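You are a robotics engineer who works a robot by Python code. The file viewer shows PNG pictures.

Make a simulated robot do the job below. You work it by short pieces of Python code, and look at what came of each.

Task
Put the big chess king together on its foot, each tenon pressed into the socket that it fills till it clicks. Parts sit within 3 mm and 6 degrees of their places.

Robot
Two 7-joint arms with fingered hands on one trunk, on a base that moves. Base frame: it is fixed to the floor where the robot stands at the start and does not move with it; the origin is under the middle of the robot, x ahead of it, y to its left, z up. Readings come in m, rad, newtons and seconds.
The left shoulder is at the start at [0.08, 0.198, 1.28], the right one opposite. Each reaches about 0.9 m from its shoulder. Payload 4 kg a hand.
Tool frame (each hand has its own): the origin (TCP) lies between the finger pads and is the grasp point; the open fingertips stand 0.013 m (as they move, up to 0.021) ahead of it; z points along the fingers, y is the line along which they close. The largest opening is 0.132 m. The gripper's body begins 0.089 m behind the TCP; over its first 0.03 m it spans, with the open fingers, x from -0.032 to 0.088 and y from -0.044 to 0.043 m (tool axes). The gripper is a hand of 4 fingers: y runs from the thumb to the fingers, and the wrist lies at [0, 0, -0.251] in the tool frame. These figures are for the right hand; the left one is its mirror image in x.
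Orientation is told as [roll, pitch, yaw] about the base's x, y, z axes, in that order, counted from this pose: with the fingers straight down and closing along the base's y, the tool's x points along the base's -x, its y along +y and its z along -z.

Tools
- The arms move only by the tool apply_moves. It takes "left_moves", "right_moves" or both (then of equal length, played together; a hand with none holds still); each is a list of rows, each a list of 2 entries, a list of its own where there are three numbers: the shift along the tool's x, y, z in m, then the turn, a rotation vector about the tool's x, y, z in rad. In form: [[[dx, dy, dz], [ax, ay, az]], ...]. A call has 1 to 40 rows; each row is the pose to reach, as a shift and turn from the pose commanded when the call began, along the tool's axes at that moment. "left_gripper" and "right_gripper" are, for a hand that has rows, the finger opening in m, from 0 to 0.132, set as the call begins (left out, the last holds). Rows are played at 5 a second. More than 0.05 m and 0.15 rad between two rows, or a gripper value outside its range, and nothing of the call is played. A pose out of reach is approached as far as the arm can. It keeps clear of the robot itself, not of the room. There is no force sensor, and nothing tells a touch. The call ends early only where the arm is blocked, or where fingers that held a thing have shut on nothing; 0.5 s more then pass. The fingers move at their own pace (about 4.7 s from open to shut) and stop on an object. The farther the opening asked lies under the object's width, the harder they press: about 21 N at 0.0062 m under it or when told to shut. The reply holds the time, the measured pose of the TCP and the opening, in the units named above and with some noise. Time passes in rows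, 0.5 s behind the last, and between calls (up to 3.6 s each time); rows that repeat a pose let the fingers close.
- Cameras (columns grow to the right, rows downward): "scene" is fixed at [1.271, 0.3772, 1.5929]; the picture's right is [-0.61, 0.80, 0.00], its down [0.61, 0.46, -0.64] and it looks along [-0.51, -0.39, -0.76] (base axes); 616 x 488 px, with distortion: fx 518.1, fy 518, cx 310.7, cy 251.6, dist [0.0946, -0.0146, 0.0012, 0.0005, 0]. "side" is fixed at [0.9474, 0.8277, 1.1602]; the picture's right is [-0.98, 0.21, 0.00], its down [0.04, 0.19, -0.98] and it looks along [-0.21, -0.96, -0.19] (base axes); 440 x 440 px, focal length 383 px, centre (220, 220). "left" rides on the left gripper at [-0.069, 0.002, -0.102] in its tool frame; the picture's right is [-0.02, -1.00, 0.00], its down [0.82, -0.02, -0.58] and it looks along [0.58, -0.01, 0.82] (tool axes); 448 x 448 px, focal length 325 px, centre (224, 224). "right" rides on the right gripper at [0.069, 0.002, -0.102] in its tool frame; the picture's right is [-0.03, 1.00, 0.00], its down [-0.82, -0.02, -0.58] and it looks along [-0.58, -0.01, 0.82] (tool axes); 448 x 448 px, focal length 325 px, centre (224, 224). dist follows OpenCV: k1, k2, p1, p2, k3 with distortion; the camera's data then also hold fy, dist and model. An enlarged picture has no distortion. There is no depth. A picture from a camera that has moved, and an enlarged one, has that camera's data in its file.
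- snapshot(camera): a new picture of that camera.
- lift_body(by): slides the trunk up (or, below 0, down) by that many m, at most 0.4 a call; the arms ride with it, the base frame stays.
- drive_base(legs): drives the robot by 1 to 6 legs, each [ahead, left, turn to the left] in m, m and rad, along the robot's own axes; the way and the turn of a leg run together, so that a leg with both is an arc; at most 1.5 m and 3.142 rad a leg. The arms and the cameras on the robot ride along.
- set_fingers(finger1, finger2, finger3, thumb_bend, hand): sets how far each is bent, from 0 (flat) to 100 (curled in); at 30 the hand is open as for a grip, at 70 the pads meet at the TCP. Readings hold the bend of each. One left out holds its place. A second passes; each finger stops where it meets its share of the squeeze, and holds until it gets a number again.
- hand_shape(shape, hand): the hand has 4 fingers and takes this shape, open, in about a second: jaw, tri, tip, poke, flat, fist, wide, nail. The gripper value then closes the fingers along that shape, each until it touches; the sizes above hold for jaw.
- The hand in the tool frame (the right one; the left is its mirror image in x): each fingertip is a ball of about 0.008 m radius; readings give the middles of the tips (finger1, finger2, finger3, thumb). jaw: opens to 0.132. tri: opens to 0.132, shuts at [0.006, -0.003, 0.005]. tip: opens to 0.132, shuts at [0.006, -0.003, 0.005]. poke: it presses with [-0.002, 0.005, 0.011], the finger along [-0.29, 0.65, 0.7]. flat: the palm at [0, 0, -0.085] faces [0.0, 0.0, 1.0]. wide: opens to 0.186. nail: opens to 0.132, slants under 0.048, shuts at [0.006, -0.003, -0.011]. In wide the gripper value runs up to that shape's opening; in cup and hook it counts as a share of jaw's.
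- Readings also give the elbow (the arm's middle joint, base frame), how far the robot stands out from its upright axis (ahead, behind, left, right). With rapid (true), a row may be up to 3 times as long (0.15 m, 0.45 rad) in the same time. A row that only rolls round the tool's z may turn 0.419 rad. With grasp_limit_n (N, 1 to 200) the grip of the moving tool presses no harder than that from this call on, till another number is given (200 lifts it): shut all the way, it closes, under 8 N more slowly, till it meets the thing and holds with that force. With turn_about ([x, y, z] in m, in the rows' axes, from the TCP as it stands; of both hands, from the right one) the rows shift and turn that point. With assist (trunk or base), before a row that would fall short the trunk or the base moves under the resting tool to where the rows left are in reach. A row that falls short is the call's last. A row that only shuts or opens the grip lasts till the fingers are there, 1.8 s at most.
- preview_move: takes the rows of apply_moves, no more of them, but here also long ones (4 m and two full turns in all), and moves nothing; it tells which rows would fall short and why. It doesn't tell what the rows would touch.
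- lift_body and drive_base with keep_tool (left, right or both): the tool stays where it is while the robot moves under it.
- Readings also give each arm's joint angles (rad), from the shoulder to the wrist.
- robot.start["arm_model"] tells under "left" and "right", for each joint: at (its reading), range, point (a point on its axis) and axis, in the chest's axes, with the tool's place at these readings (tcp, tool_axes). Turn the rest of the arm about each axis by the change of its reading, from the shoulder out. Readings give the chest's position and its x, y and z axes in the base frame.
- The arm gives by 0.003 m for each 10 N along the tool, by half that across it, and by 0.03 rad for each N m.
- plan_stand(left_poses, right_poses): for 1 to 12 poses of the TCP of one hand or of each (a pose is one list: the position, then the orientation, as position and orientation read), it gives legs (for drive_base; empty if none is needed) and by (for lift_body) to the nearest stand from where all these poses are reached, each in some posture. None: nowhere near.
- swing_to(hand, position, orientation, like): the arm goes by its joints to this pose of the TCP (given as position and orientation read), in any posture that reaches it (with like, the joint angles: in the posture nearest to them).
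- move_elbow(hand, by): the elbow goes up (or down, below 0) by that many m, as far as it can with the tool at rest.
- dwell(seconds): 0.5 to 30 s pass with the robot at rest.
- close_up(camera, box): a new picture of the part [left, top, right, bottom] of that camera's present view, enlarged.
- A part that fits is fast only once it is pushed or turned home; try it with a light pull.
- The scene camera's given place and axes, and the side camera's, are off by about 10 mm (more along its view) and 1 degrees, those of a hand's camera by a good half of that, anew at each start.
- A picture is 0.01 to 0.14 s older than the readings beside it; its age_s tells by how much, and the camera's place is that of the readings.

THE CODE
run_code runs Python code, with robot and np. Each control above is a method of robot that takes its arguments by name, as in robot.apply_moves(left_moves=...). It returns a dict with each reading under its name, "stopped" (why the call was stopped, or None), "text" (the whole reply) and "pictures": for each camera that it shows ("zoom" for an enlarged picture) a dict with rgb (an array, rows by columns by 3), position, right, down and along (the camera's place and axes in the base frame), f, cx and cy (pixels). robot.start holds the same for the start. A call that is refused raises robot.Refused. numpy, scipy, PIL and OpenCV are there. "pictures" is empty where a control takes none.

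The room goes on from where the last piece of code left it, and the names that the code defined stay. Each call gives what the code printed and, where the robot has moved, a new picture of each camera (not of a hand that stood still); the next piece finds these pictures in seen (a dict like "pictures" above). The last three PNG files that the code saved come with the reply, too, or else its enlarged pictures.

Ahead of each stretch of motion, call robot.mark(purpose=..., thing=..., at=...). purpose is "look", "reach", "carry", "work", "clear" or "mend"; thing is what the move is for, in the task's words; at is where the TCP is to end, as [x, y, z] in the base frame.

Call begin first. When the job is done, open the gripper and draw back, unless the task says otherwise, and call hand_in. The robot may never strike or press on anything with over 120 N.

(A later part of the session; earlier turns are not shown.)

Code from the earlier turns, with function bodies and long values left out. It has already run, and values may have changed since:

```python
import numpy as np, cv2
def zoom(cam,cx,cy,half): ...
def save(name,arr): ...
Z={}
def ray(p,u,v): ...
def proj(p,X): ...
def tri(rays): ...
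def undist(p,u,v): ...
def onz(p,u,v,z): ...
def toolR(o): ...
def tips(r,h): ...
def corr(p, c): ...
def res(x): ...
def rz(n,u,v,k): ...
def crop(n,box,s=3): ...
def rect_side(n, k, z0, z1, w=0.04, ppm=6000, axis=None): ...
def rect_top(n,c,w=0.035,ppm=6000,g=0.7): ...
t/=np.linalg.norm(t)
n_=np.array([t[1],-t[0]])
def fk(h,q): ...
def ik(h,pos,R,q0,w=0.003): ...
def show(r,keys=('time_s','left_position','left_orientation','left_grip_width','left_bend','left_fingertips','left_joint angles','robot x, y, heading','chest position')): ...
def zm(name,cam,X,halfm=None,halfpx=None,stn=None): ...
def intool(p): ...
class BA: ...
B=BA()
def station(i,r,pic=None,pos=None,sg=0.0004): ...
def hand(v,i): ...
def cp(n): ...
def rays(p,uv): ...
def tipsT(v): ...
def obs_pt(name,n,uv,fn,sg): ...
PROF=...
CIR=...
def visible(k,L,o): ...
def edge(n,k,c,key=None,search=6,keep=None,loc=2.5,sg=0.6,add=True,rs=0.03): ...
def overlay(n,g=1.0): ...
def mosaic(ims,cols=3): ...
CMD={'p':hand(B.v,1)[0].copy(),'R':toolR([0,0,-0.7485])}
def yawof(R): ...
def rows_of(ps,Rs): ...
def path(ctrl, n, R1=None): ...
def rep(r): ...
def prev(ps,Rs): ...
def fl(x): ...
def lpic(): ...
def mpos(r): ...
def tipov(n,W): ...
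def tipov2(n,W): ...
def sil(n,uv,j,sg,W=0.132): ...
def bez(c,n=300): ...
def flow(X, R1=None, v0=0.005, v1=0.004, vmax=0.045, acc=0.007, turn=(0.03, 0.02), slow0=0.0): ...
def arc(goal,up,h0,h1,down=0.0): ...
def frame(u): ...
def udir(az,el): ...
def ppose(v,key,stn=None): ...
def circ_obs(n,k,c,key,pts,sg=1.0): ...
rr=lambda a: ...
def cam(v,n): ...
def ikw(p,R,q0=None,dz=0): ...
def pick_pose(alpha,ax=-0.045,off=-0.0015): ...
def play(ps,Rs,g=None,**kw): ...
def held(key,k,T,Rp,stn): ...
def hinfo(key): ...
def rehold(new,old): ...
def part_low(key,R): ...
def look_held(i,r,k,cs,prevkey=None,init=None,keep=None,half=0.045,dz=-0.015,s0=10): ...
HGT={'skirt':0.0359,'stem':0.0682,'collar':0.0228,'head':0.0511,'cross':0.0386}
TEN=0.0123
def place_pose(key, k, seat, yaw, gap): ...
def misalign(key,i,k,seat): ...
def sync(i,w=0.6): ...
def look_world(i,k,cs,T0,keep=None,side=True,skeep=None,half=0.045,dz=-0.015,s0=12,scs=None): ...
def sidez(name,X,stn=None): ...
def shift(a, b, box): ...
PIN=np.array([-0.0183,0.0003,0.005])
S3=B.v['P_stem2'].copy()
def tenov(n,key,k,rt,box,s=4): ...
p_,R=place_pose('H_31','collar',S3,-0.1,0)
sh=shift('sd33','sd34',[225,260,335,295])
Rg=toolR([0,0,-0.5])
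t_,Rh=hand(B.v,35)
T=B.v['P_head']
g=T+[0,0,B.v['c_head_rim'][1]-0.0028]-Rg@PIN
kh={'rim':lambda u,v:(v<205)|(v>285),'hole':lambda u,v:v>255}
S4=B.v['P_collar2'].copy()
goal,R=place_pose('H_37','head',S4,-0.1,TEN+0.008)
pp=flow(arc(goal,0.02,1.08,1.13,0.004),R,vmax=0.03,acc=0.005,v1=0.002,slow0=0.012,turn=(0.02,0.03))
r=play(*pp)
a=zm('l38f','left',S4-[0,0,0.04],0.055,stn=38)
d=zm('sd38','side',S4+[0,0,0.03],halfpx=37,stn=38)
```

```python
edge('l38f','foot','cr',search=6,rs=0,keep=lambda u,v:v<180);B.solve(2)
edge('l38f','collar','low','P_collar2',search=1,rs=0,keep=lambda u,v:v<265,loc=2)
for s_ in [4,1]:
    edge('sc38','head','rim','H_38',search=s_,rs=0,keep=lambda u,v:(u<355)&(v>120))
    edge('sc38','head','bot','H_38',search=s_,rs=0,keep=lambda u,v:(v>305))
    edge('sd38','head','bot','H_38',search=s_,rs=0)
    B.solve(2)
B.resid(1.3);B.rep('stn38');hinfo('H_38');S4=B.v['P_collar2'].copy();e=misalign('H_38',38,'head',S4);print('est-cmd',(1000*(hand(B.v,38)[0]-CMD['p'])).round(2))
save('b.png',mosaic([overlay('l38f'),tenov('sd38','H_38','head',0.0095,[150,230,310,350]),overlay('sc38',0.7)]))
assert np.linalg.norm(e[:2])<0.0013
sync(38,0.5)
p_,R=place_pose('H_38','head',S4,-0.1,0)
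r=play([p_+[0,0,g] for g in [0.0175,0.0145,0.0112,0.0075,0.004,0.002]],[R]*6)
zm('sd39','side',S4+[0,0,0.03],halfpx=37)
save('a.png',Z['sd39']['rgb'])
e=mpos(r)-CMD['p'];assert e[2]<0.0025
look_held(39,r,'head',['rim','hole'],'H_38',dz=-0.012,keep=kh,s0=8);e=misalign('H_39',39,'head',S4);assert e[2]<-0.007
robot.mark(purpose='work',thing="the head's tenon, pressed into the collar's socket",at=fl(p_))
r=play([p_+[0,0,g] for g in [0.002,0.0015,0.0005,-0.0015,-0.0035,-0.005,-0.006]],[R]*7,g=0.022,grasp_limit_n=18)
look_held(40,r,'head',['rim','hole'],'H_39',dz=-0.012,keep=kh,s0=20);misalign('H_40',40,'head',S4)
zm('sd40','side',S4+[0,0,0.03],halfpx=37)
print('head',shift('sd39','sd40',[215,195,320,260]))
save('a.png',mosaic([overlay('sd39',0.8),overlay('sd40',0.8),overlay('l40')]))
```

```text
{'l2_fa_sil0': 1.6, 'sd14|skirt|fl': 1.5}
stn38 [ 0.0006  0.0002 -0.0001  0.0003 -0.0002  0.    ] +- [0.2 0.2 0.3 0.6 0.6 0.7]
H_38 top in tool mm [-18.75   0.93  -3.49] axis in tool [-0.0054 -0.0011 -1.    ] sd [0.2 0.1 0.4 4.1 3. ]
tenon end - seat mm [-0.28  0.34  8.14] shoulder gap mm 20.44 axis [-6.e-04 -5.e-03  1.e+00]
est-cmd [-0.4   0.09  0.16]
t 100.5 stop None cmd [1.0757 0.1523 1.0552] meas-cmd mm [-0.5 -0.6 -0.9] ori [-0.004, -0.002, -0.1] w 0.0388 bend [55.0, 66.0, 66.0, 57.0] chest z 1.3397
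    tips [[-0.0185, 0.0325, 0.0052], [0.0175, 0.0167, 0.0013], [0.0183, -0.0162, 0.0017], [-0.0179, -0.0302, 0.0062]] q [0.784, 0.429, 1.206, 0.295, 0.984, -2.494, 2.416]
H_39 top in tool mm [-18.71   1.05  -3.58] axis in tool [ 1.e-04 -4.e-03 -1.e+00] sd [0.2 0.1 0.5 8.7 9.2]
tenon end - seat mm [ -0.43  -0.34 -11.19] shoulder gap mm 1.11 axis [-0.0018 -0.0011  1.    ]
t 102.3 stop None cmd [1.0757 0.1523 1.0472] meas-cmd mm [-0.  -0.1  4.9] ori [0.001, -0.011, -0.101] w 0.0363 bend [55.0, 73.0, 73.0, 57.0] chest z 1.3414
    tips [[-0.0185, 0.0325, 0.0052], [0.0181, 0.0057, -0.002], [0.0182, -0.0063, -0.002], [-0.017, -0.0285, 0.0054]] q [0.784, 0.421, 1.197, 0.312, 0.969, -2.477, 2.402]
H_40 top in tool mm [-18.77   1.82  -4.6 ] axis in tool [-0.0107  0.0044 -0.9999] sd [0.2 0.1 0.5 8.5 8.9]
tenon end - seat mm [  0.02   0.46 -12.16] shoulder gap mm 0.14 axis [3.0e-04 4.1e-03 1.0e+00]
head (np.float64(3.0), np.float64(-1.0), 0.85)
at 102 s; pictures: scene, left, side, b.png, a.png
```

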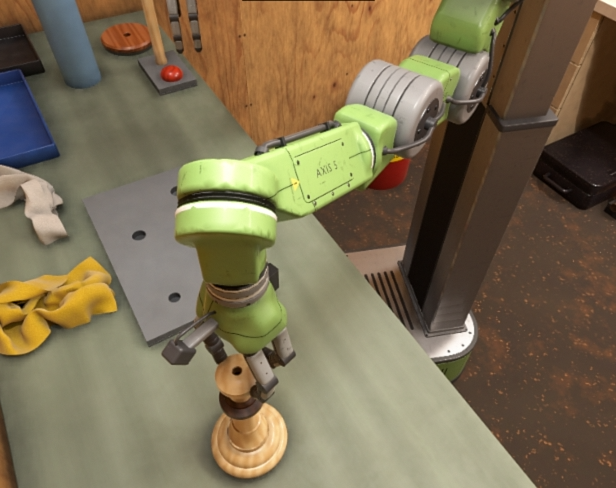

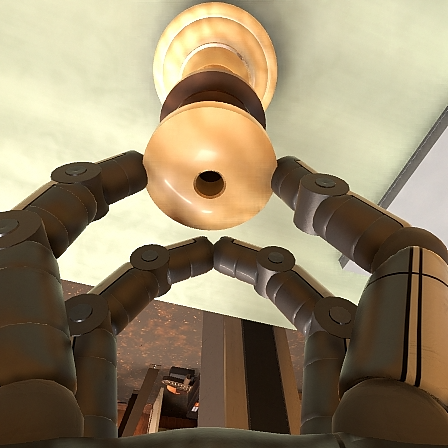

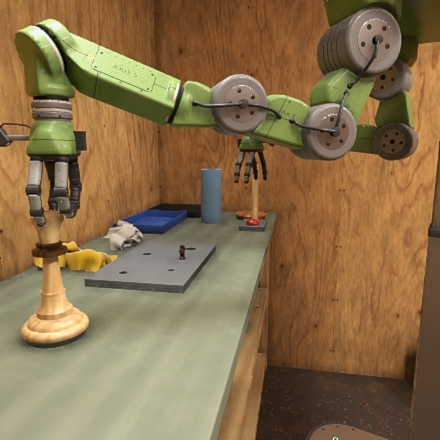

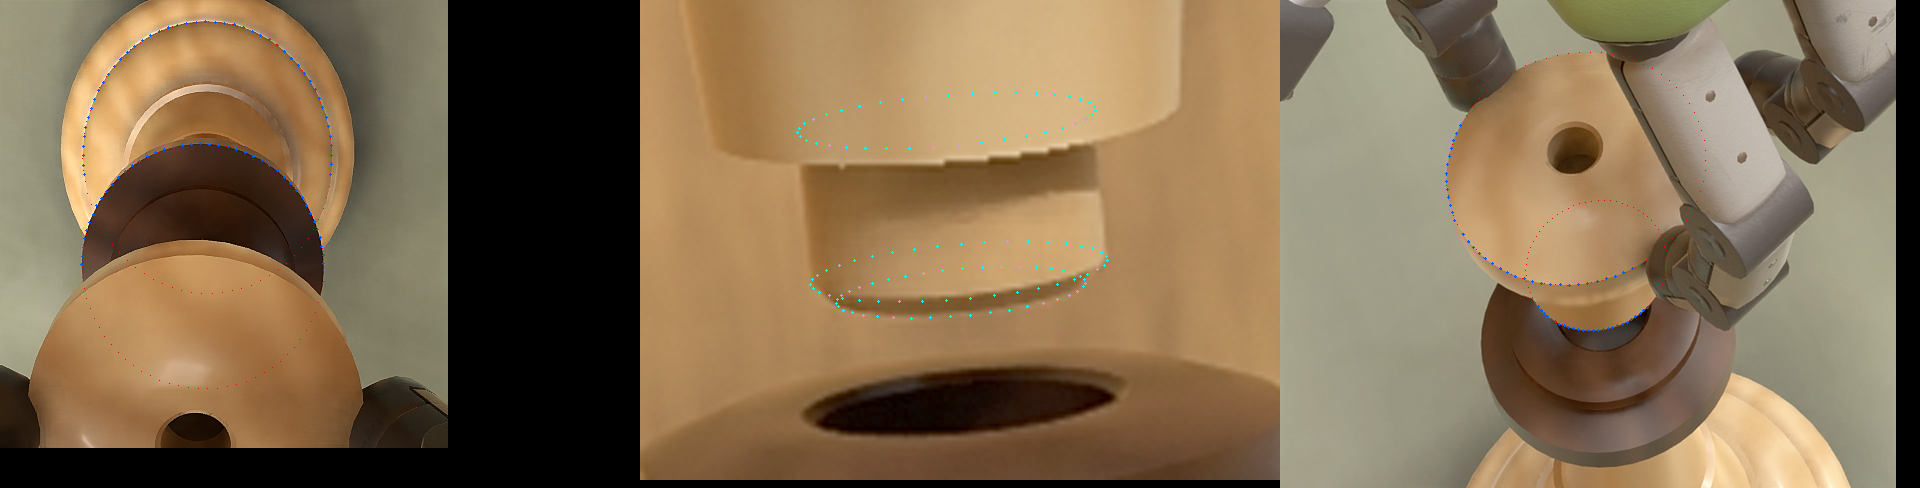

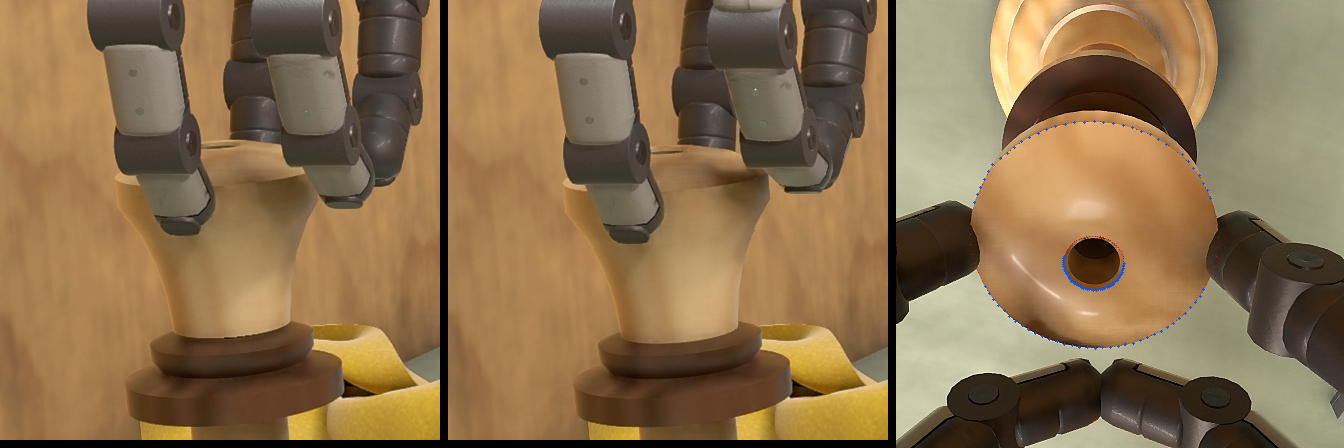

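```python
def vedge(n,u0,u1,v0,v1):
    g=cv2.cvtColor(Z[n]['rgb'],cv2.COLOR_RGB2GRAY).astype(float)[v0:v1,u0:u1].mean(1);d=np.abs(np.diff(g));i=d.argmax();w=d[max(i-2,0):i+3];return round(v0+1+(np.arange(max(i-2,0),max(i-2,0)+len(w))*w).sum()/w.sum(),2)
robot.mark(purpose='work',thing='the head, a light pull to check that it holds',at=fl(p_+[0,0,0.0015]))
r=play([p_+[0,0,g] for g in [-0.003,0.0,0.0016]],[R]*3)
zm('sd41','side',S4+[0,0,0.03],halfpx=37)
print([vedge(n,220,240,325,352) for n in ['sd39','sd40','sd41']])
look_held(41,r,'head',['rim','hole'],'H_40',dz=-0.012,keep=kh,s0=12);misalign('H_41',41,'head',S4)
save('b.png',mosaic([overlay('sd40',0.8),overlay('sd41',0.8)]))
Xc=B.v['P_cross']
def rect_plane(n,o,e1,e2,w=0.025,ppm=10000,g=0.6):
    p=cp(n);s=np.arange(-w,w,1/ppm);A,Bb=np.meshgrid(s,s);X=(np.array(o)+A[...,None]*e1-Bb[...,None]*e2).reshape(-1,3);uv=(proj(p,X)-0.5).astype(np.float32)
    im=cv2.remap(p['rgb'],uv[:,0].reshape(A.shape),uv[:,1].reshape(A.shape),cv2.INTER_CUBIC);im=(255*(im/255.)**g).astype(np.uint8);ov=im.copy()
    for x in np.arange(0,2*w*ppm,0.005*ppm).astype(int):
        c=(255,0,0) if x==int(round(w*ppm)) else (0,255,255);cv2.line(ov,(x,0),(x,9999),c,1);cv2.line(ov,(0,x),(9999,x),c,1)
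    return cv2.addWeighted(im,0.7,ov,0.3,0)
n3=np.r_[n_,0];t3=np.r_[t,0];z3=np.array([0,0,1.])
save('a.png',mosaic([rect_plane('l1_cross',Xc,-t3,n3),rect_plane('l1_cross',Xc-[0,0,0.0095],-t3,n3),rect_plane('l20_cross',Xc+0.0055*n3-[0,0,0.02],-t3,z3)]))
```

```text
t 103.1 stop None cmd [1.0757 0.1523 1.0548] meas-cmd mm [ 0.2 -0.6 -1.2] ori [0.0, 0.0, -0.102] w 0.0362 bend [55.0, 73.0, 73.0, 57.0] chest z 1.3398
    tips [[-0.0178, 0.0314, 0.0061], [0.0181, 0.0057, -0.002], [0.0182, -0.0063, -0.002], [-0.017, -0.0285, 0.0054]] q [0.784, 0.428, 1.208, 0.291, 0.977, -2.489, 2.41]
[np.float64(337.42), np.float64(342.8), np.float64(342.77)]
H_41 top in tool mm [-18.68   1.78  -3.66] axis in tool [ 0.0035  0.0026 -1.    ] sd [0.2 0.1 0.5 9.1 9.2]
tenon end - seat mm [ 3.800e-01 -1.000e-02 -1.184e+01] shoulder gap mm 0.46 axis [-0.0031  0.0034  1.    ]
at 103 s; pictures: scene, side, b.png, a.png
```

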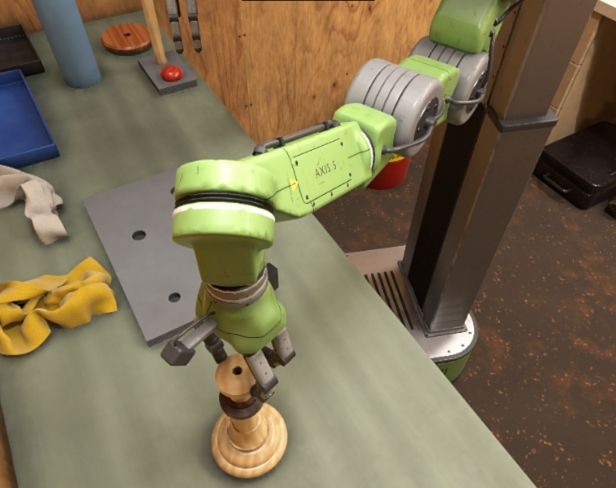

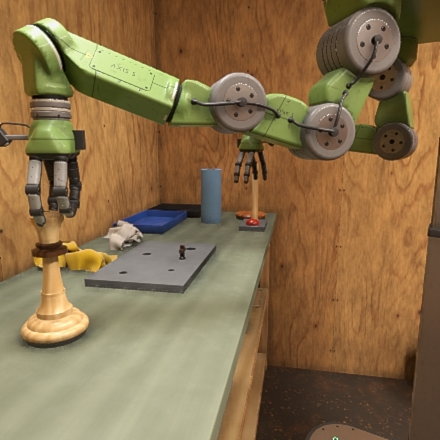

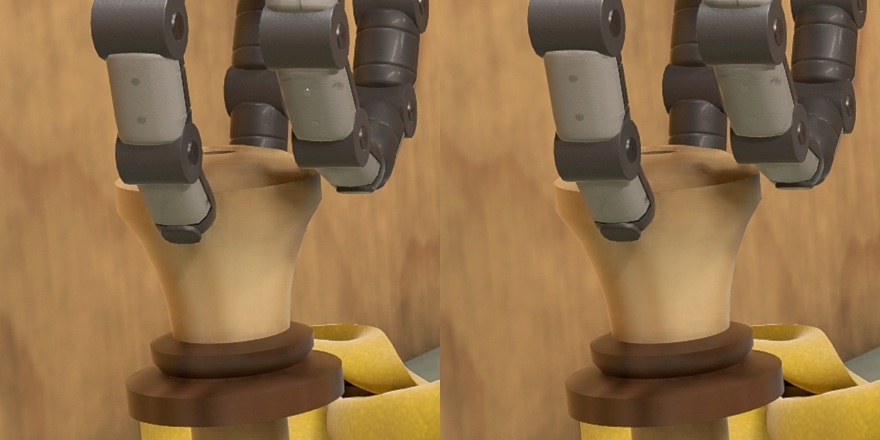

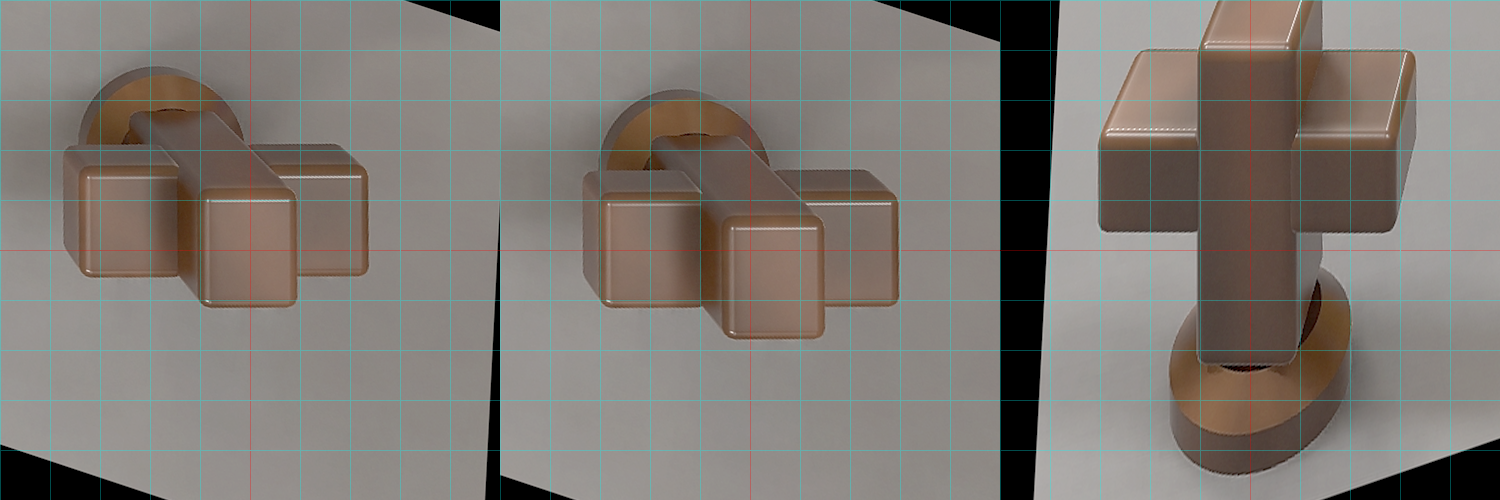

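```python
B.add('P_head2',S4+[0,0,0.051],0.003)
B.f['stack4']=lambda v:(v['P_head2']-v['P_collar2']+[0,0,v['c_head_bot'][1]])/[0.0004,0.0004,0.0006]
T=B.v['P_cross'];Rg=toolR([0,0,-0.40]);g=T-[0,0,0.0133]-Rg@PIN
robot.mark(purpose='clear',thing='the head',at=fl(p_+[0,0,0.03]))
r=play([p_+[0,0,0.0]]*3,[R]*3,g=0.060)
assert r['left_grip_width']>0.05
pp=flow(arc(g+[0,0,0.008],0.02,1.115,0.99,0.02),Rg,v0=0.005,v1=0.002,acc=0.008,turn=(0.03,0.15));print(np.round(pp[0],3));prev(*pp)
robot.mark(purpose='reach',thing='the cross of the chess king',at=fl(g))
r=play(*pp)
station(42,r,r['lpic'])
zm('l42','left',T-[0,0,0.015],0.03,stn=42)
S5=B.v['P_head2'].copy()
zm('sd42','side',S5-[0,0,0.02],halfpx=40);zm('sc42','scene',S5-[0,0,0.02],halfpx=52)
for s_ in [4,1]:
    edge('sc42','head','rim','P_head2',search=s_,rs=0);edge('sd42','head','rim','P_head2',search=min(s_,2),rs=0);edge('sd42','head','bot','P_head2',search=s_,rs=0)
    B.solve(2)
B.resid(1.3);B.rep('P_head2','P_collar2')
t_,Rh=hand(B.v,42);print('cross top in tool',(1000*Rh.T@(B.v['P_cross']-t_)).round(2),'est-cmd',(1000*(t_-CMD['p'])).round(2),proj(cp('l42'),B.v['P_cross']))
save('a.png',mosaic([overlay('l42',0.7),overlay('sd42'),overlay('sc42')]))
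```

```text
t 104.2 stop None cmd [1.0757 0.1523 1.0532] meas-cmd mm [-0.6 -0.7 -0.3] ori [-0.003, -0.001, -0.101] w 0.0569 bend [49.0, 60.0, 60.0, 51.0] chest z 1.3399
    tips [[-0.018, 0.0422, 0.0045], [0.0179, 0.0266, 0.0036], [0.0177, -0.0262, 0.0039], [-0.0178, -0.0392, 0.0047]] q [0.784, 0.424, 1.21, 0.293, 0.979, -2.487, 2.41]
[[ 1.076  0.152  1.058]
 [ 1.076  0.152  1.07 ]
 [ 1.068  0.142  1.081]
 [ 1.052  0.12   1.08 ]
 [ 1.031  0.093  1.075]
 [ 1.006  0.06   1.066]
 [ 0.982  0.027  1.056]
 [ 0.957 -0.006  1.044]
 [ 0.933 -0.038  1.031]
 [ 0.909 -0.069  1.016]
 [ 0.886 -0.101  1.   ]
 [ 0.863 -0.131  0.982]
 [ 0.842 -0.159  0.963]
 [ 0.827 -0.179  0.944]
 [ 0.818 -0.191  0.925]
 [ 0.817 -0.192  0.908]
 [ 0.817 -0.192  0.898]
 [ 0.817 -0.192  0.897]]
preview: every row is in reach
left fingertips at the last pose, as now bent (base frame): [[0.85, -0.162, 0.893], [0.811, -0.163, 0.895], [0.79, -0.211, 0.895], [0.819, -0.237, 0.893]]
t 108.7 stop None cmd [ 0.8174 -0.1922  0.8966] meas-cmd mm [-0.5 -1.2  0.9] ori [-0.002, 0.003, -0.4] w 0.0595 bend [52.0, 52.0, 52.0, 52.0] chest z 1.3434
    tips [[-0.0176, 0.0382, 0.0047], [0.0179, 0.0378, 0.0044], [0.017, -0.0383, 0.0044], [-0.0181, -0.0382, 0.0048]] q [-0.119, -0.26, 1.323, 0.688, 0.77, -2.182, 2.803]
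{'l2_fa_sil0': 1.6, 'sd14|skirt|fl': 1.5}
P_collar2 [1.0945 0.1513 1.0057] +- [0.2 0.2 0.3]
P_head2 [1.0944 0.1513 1.057 ] +- [0.2 0.2 0.4]
cross top in tool [-18.24   1.6    0.55] est-cmd [-0.45 -1.24  0.89] [[184.00409333 284.47699453]]
at 109 s; pictures: scene, left, side, a.png
```

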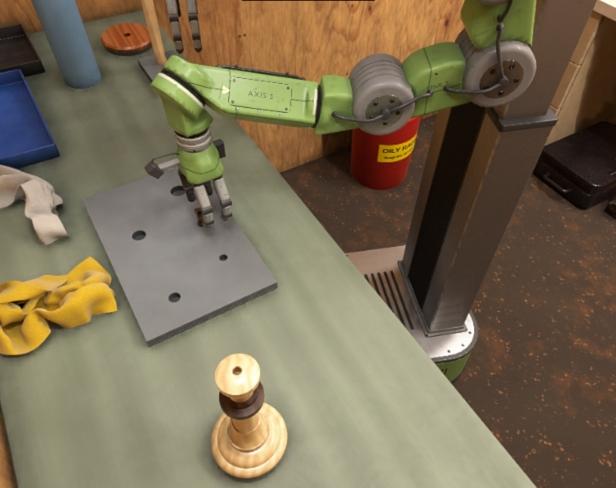

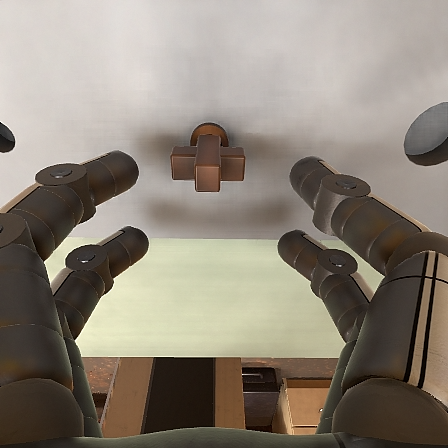

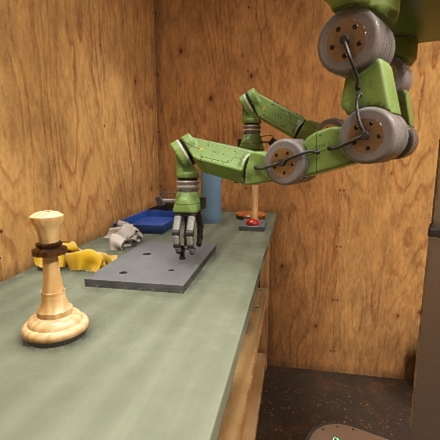

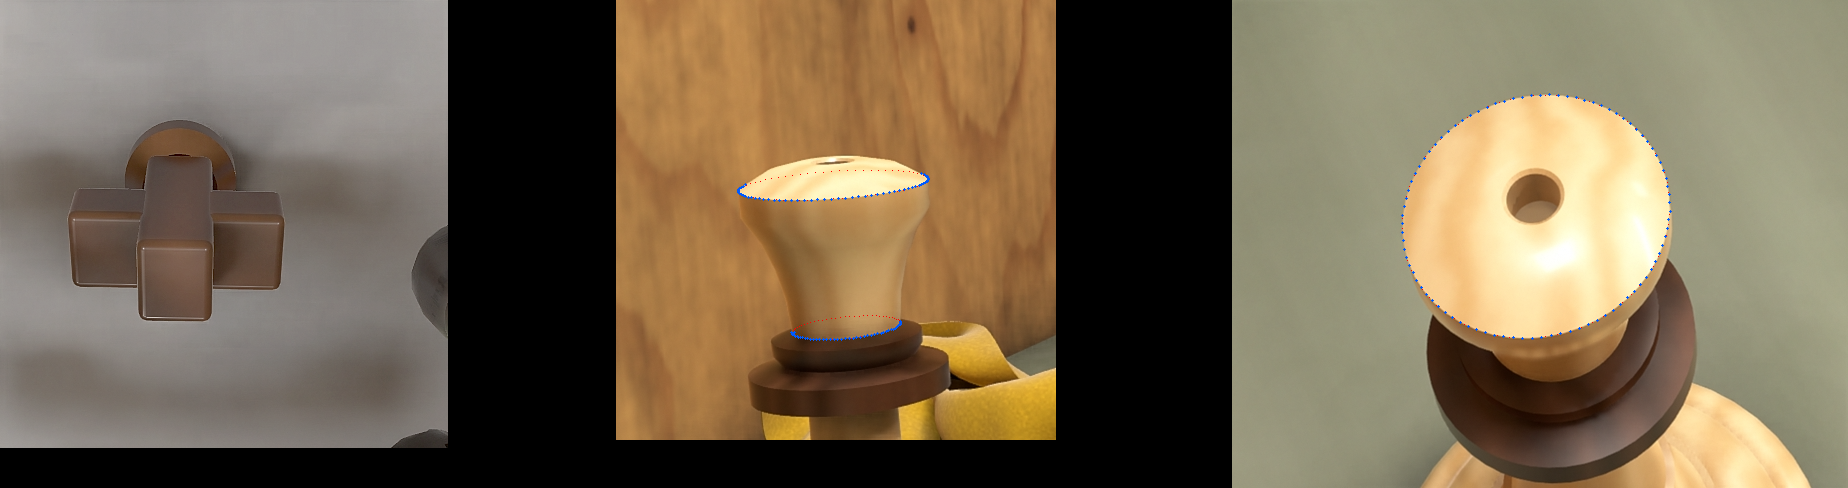

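```python
obs_pt('l42_c','l42',(175,282.5),lambda v:v['P_cross'],1.5);B.solve(2)
t_,Rh=hand(B.v,42);print('cross top in tool',(1000*Rh.T@(B.v['P_cross']-t_)).round(2),'est-cmd',(1000*(t_-CMD['p'])).round(2))
sync(42,0.65);T=B.v['P_cross'];g=T-[0,0,0.0133]-Rg@PIN
r=play([g+[0,0,0.003]]+[g]*8,[Rg]*9,g=0.016,grasp_limit_n=8)
station(43,r,r['lpic']);a=zoom('left',214,185,70);a.update(cam='left',stn=43);Z['l43']=a
r=play(*path([CMD['p']+[0,0,0.005]],2))
station(44,r,r['lpic']);a=zoom('left',214,185,70);a.update(cam='left',stn=44);Z['l44']=a
d=sidez('sd44',T-[0,0,0.02],44);c=zm('sc44','scene',T-[0,0,0.02],halfpx=52,stn=44)
save('a.png',mosaic([overlay(n,0.7) for n in ['l43','l44','sd44','sc44']],2))
```

```text
cross top in tool [-18.44   2.62   0.57] est-cmd [-0.77 -1.76  0.92]
t 110.6 stop None cmd [ 0.8176 -0.1918  0.8886] meas-cmd mm [-0.5 -0.6  0.6] ori [-0.002, 0.003, -0.4] w 0.0235 bend [62.0, 71.0, 71.0, 62.0] chest z 1.3434
    tips [[-0.0181, 0.0209, 0.0049], [0.018, 0.0078, 0.0008], [0.0184, -0.0076, 0.001], [-0.0182, -0.0197, 0.0047]] q [-0.112, -0.26, 1.302, 0.693, 0.754, -2.155, 2.78]
t 111.3 stop None cmd [ 0.8176 -0.1918  0.8936] meas-cmd mm [ 0.   0.1 -0.4] ori [-0.004, 0.004, -0.402] w 0.0235 bend [62.0, 71.0, 71.0, 62.0] chest z 1.3434
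    tips [[-0.0181, 0.0209, 0.0049], [0.018, 0.0078, 0.0008], [0.0184, -0.0076, 0.001], [-0.0182, -0.0197, 0.0047]] q [-0.112, -0.262, 1.314, 0.691, 0.761, -2.168, 2.787]
at 111 s; pictures: scene, left, side, a.png
```

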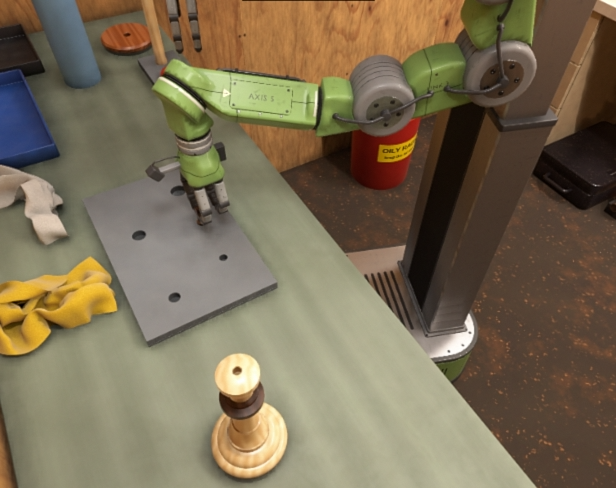

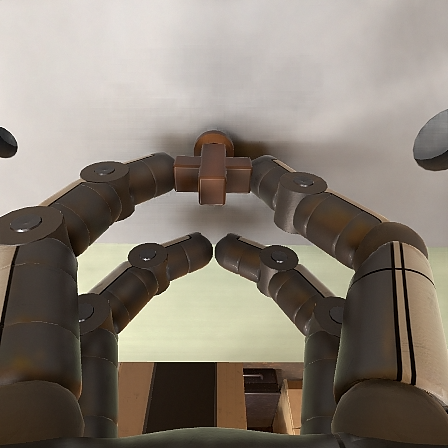

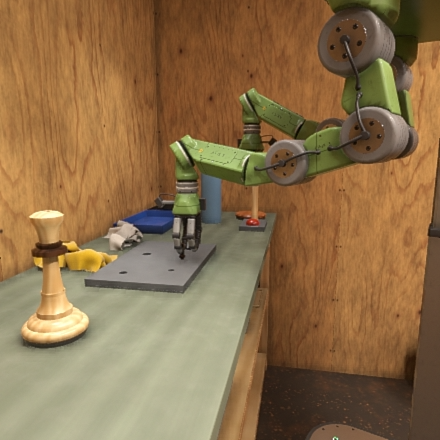

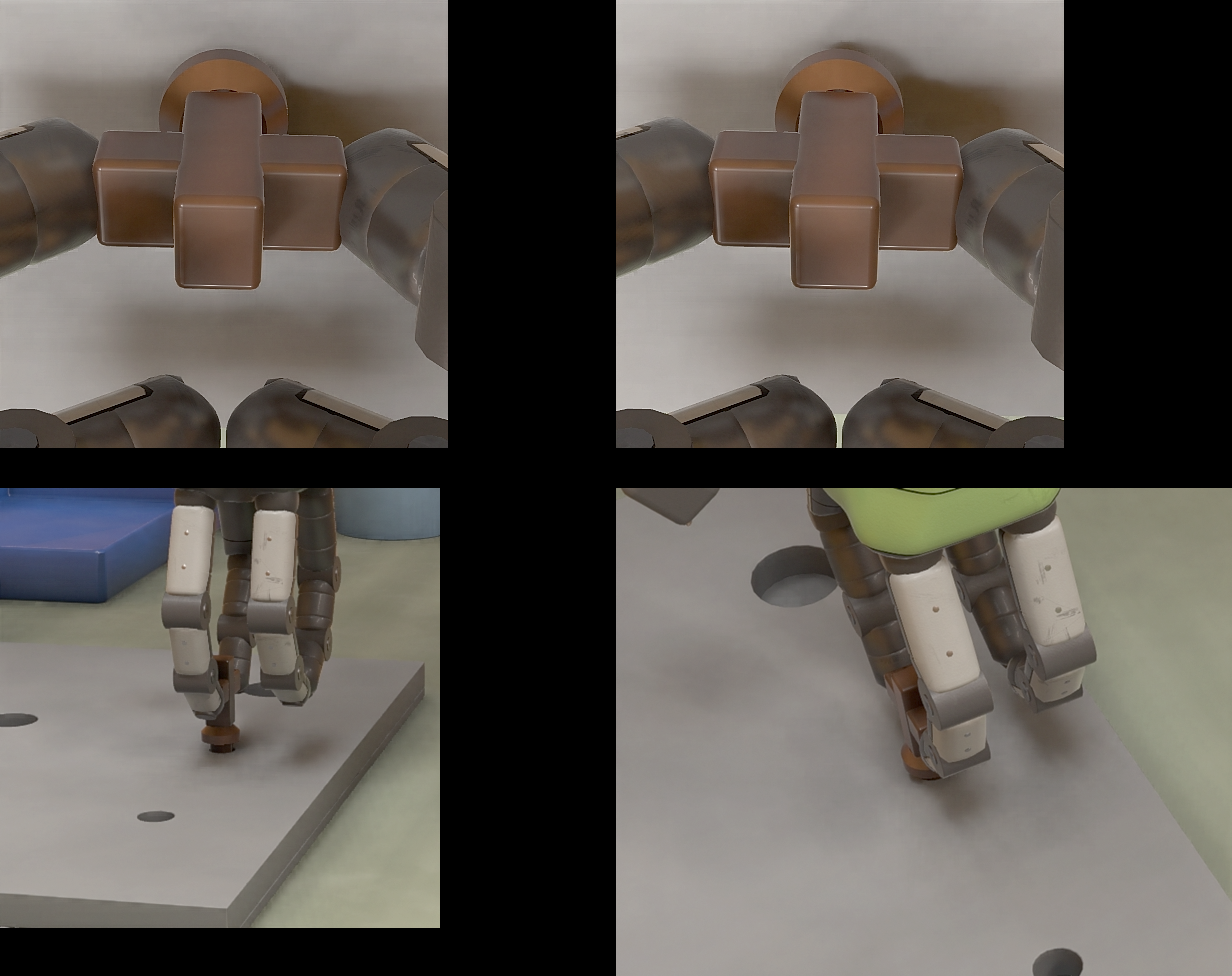

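```python
CIR['cross']={'fl':(0.0089,-0.0352),'bot':(0.0089,-0.0386)};PROF['cross']=[(0,.007),(-.032,.006),(-.0352,.0089),(-.0386,.0089)]
B.add('c_cross_fl',[0.0089,-0.0352],0.001);B.add('c_cross_bot',[0.0089,-0.0386],[0.0002,0.0004])
circ_obs('l42','cross','fl','P_cross',[(181,129),(125,177),(237,177)]);circ_obs('l42','cross','bot','P_cross',[(181,120)])
B.solve(2)
edge('sd_b','cross','bot',search=2,rs=0);edge('sc_skirt','cross','bot',search=2,rs=0)
held('H_43','cross',B.v['P_cross'],np.eye(3),43);B.sg['H_43'][:]=[.001,.002,.0005,.03,.03]
obs_pt('l43_c','l43',(219,245),lambda v:ppose(v,'H_43',43)[0],1.5)
circ_obs('l43','cross','fl','H_43',[(224,59),(159,115),(288,115)]);circ_obs('l43','cross','bot','H_43',[(224,49)])
B.solve(3);B.resid(1.3);B.rep('c_cross','P_cross');hinfo('H_43');HGT['cross']=-B.v['c_cross_bot'][1]
S5=B.v['P_head2'].copy();goal,R=place_pose('H_43','cross',S5,-0.4,TEN+0.008)
pp=flow(arc(goal,0.02,1.02,1.18,0.004),R,vmax=0.038,acc=0.006,v1=0.002,slow0=0.012,turn=(0.02,0.03));print(np.round(pp[0],3));prev(*pp)
robot.mark(purpose='carry',thing="the cross, to the head's socket",at=fl(place_pose('H_43','cross',S5,-0.4,0)[0]))
r=play(*pp)
station(45,r,r['lpic']);a=zoom('left',214,185,70);a.update(cam='left',stn=45);Z['l45']=a
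print('cross in hand',shift('l43','l45',[170,190,270,280]),shift('l43','l45',[175,55,275,130]))
rehold('H_45','H_43')
a=zm('l45f','left',S5,0.035,stn=45);d=zm('sd45','side',S5+[0,0,0.02],halfpx=37,stn=45);c=zm('sc45','scene',S5+[0,0,0.02],halfpx=52,stn=45)
misalign('H_45',45,'cross',S5)
save('a.png',mosaic([overlay('l45',0.7),a['rgb'],tenov('sd45','H_45','cross',0.0047,[0,0,440,440],1),overlay('sc45',0.7)],2))
```

```text
{'l2_fa_sil0': 1.6, 'sd14|skirt|fl': 1.5}
P_cross [ 0.8346 -0.1986  0.8969] +- [0.2 0.2 0.4]
c_cross_fl [ 0.0091 -0.0343] +- [0.1 0.4]
c_cross_bot [ 0.0089 -0.0386] +- [0.1 0.3]
H_43 top in tool mm [-17.77   0.77  -7.86] axis in tool [ 0.0047  0.0025 -1.    ] sd [0.4 0.2 0.5 6.  7.4]
[[ 8.180e-01 -1.920e-01  8.990e-01]
 [ 8.180e-01 -1.920e-01  9.060e-01]
 [ 8.180e-01 -1.910e-01  9.200e-01]
 [ 8.220e-01 -1.860e-01  9.390e-01]
 [ 8.310e-01 -1.740e-01  9.590e-01]
 [ 8.440e-01 -1.560e-01  9.810e-01]
 [ 8.620e-01 -1.320e-01  1.004e+00]
 [ 8.810e-01 -1.070e-01  1.023e+00]
 [ 9.000e-01 -8.100e-02  1.042e+00]
 [ 9.200e-01 -5.400e-02  1.058e+00]
 [ 9.410e-01 -2.600e-02  1.073e+00]
 [ 9.620e-01  1.000e-03  1.087e+00]
 [ 9.820e-01  3.000e-02  1.100e+00]
 [ 1.004e+00  5.800e-02  1.111e+00]
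 [ 1.025e+00  8.700e-02  1.121e+00]
 [ 1.044e+00  1.120e-01  1.126e+00]
 [ 1.059e+00  1.320e-01  1.128e+00]
 [ 1.071e+00  1.480e-01  1.126e+00]
 [ 1.077e+00  1.570e-01  1.118e+00]
 [ 1.078e+00  1.580e-01  1.110e+00]
 [ 1.078e+00  1.580e-01  1.108e+00]]
preview: left hand would fall short: row 11, 12, 13 (row 11: joint 3, 6 at its end (1 is at the shoulder); short by 0.025 m and 0.0 rad; another posture of the arm reaches the last pose; with assist the robot looks for a place from which the rows are in reach)
left fingertips at the last pose, as now bent (base frame): [[1.102, 0.17, 1.103], [1.064, 0.172, 1.107], [1.058, 0.158, 1.107], [1.086, 0.132, 1.103]]
t 114.0 stop None cmd [1.0777 0.1576 1.1081] meas-cmd mm [-155.1 -207.5  -49.9] ori [-0.002, 0.003, -0.402] w 0.0234 bend [62.0, 71.0, 71.0, 62.0] chest z 1.3433
    tips [[-0.0181, 0.0209, 0.0049], [0.018, 0.0078, 0.0008], [0.0184, -0.0076, 0.001], [-0.0182, -0.0197, 0.0047]] q [0.304, -0.201, 1.684, 0.569, 1.265, -2.826, 2.876]
cross in hand (np.float64(0.25), np.float64(0.25), 0.816) (np.float64(0.25), np.float64(0.25), 0.786)
tenon end - seat mm [-154.96 -207.69  -41.87] shoulder gap mm -29.57 axis [-0.0016  0.0045  1.    ]
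at 114 s; pictures: scene, left, side, a.png
```

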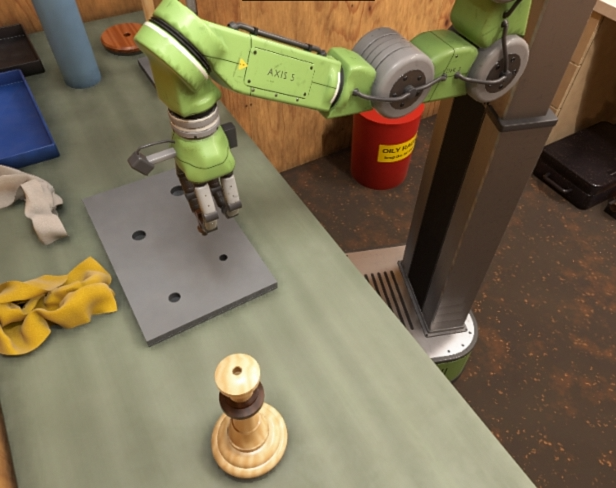

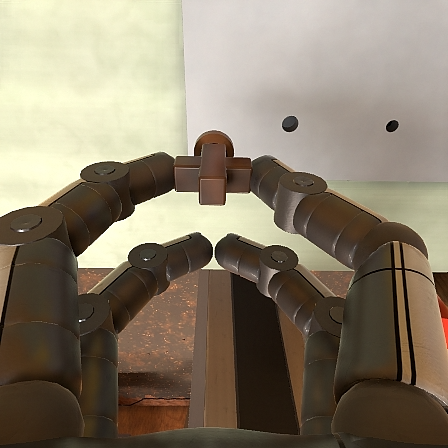

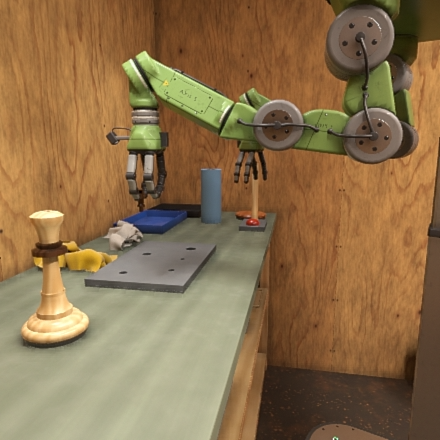

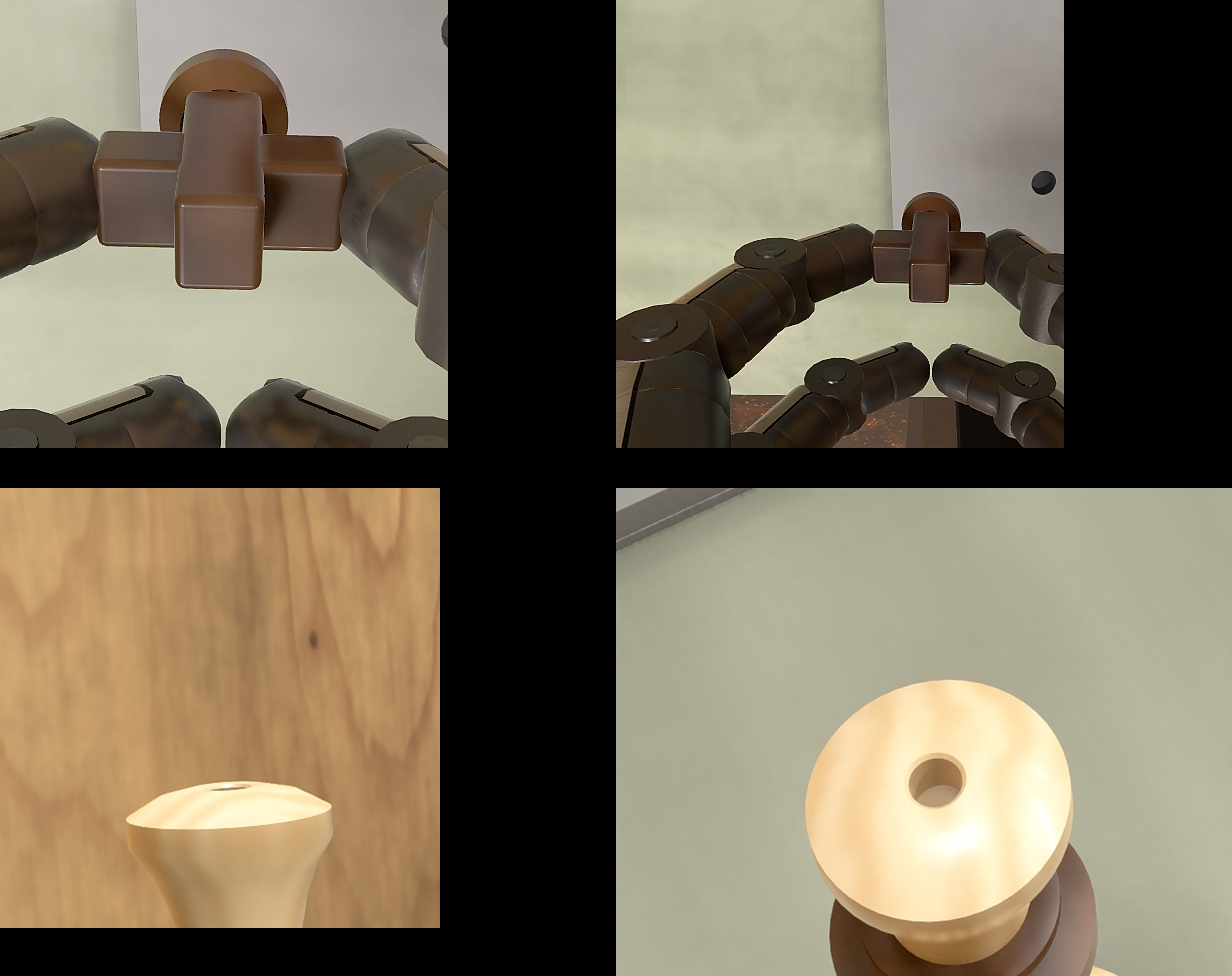

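```python
print(r['text'][-600:]);print(robot.preview_move(left_moves=[[[0,0,0],[0,0,0]]])['text']);print(tips(r,'left').round(4))
CMD['p']=hand(B.v,45)[0].copy();CMD['R']=hand(B.v,45)[1].copy()
X=np.vstack([bez([CMD['p'],[1.02,-0.02,1.06],np.r_[goal[:2],1.165],goal+[0,0,0.004]]),goal])
pp=flow(X,R,vmax=0.032,acc=0.006,v1=0.002,turn=(0.0,0.03));print(np.round(pp[0],3));prev(*pp)
```

```text
w
right_bend: [30.0, 30.0, 30.0, 30.0]
right_fingertips: [[0.0181, 0.0731, 0.0049], [-0.018, 0.0749, 0.0049], [-0.0174, -0.0738, 0.0051], [0.0184, -0.0731, 0.0051]]
right_joint angles: [0.068, -0.209, 1.672, 0.593, 1.866, 2.841, 0.225]
right_elbow: [0.3647, -0.2533, 1.1972]
left joints allow a turn about the tool's z of: [5.76, 0.0]
trunk travel left (down, up): [-0.754, 0.086]
robot x, y, heading: [0.3466, 0.0421, -0.749]
stands out: [0.579, 0.275, 0.391, 0.309]
chest position: [0.3486, 0.0424, 1.3433]
chest axes: [[0.7328, -0.6805, -0.0023], [0.6805, 0.7328, -0.0001], [0.0017, -0.0015, 1.0]]
every row is in reach
left fingertips at the last pose, as now bent (base frame): [[0.947, -0.039, 1.053], [0.909, -0.037, 1.057], [0.903, -0.051, 1.057], [0.931, -0.076, 1.053]]
[[ 0.9467 -0.038   1.0531]
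 [ 0.9084 -0.0359  1.0573]
 [ 0.902  -0.0499  1.0572]
 [ 0.9309 -0.0754  1.0534]]
[[ 0.927 -0.048  1.058]
 [ 0.936 -0.045  1.059]
 [ 0.95  -0.037  1.061]
 [ 0.967 -0.025  1.066]
 [ 0.985 -0.008  1.074]
 [ 1.003  0.014  1.083]
 [ 1.019  0.036  1.093]
 [ 1.034  0.06   1.103]
 [ 1.047  0.084  1.113]
 [ 1.059  0.11   1.122]
 [ 1.068  0.131  1.127]
 [ 1.075  0.148  1.126]
 [ 1.078  0.157  1.117]
 [ 1.078  0.158  1.11 ]
 [ 1.078  0.158  1.108]]
preview: every row is in reach
left fingertips at the last pose, as now bent (base frame): [[1.102, 0.169, 1.103], [1.064, 0.171, 1.108], [1.057, 0.156, 1.108], [1.086, 0.131, 1.103]]
at 114 s; pictures: scene, side
```

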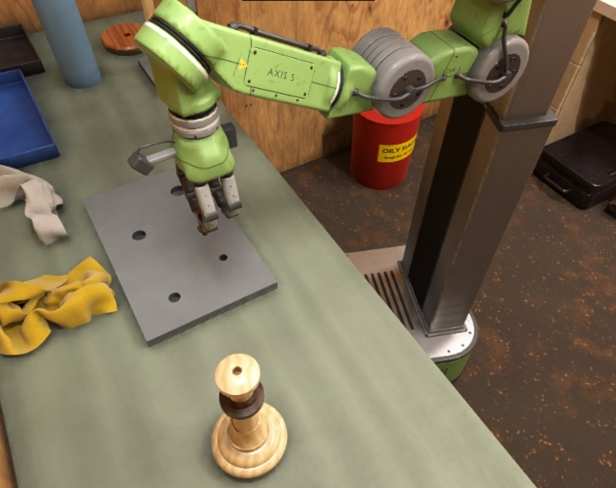

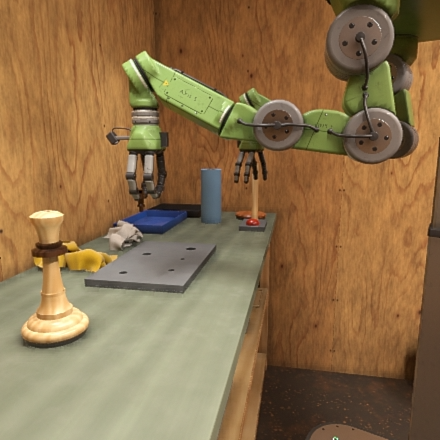

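```python
CMD['p']=CMD['p']+[0.0004,-0.0007,-0.0002]
robot.mark(purpose='carry',thing="the cross, to the head's socket",at=fl(place_pose('H_43','cross',S5,-0.4,0)[0]))
r=play(*pp)
station(46,r,r['lpic']);a=zoom('left',214,185,70);a.update(cam='left',stn=46);Z['l46']=a
print('cross in hand',shift('l45','l46',[170,190,270,280]),shift('l45','l46',[175,55,275,130]))
rehold('H_46','H_43');B.sg['H_46'][:]=[.0006,.0006,.0006,.015,.015]
a=zm('l46f','left',S5,0.035,stn=46);d=zm('sd46','side',S5+[0,0,0.02],halfpx=37,stn=46);c=zm('sc46','scene',S5+[0,0,0.02],halfpx=52,stn=46)
misalign('H_46',46,'cross',S5)
save('a.png',mosaic([overlay('l46',0.7),a['rgb'],tenov('sd46','H_46','cross',0.0047,[0,0,440,440],1),overlay('sc46',0.7)],2))
```

```text
t 118.0 stop None cmd [1.0777 0.1576 1.1081] meas-cmd mm [-1.4  2.1  0.8] ori [-0.002, 0.0, -0.399] w 0.0234 bend [62.0, 71.0, 71.0, 62.0] chest z 1.3474
    tips [[-0.0181, 0.0209, 0.0049], [0.018, 0.0078, 0.0008], [0.0184, -0.0076, 0.001], [-0.0182, -0.0197, 0.0047]] q [0.798, 0.525, 1.194, 0.304, 1.173, -2.724, 2.292]
cross in hand (np.float64(0.0), np.float64(0.25), 0.937) (np.float64(0.0), np.float64(0.0), 0.927)
tenon end - seat mm [-1.23  1.92  8.9 ] shoulder gap mm 21.2 axis [-0.0031  0.005   1.    ]
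at 118 s; pictures: scene, left, side, a.png
```

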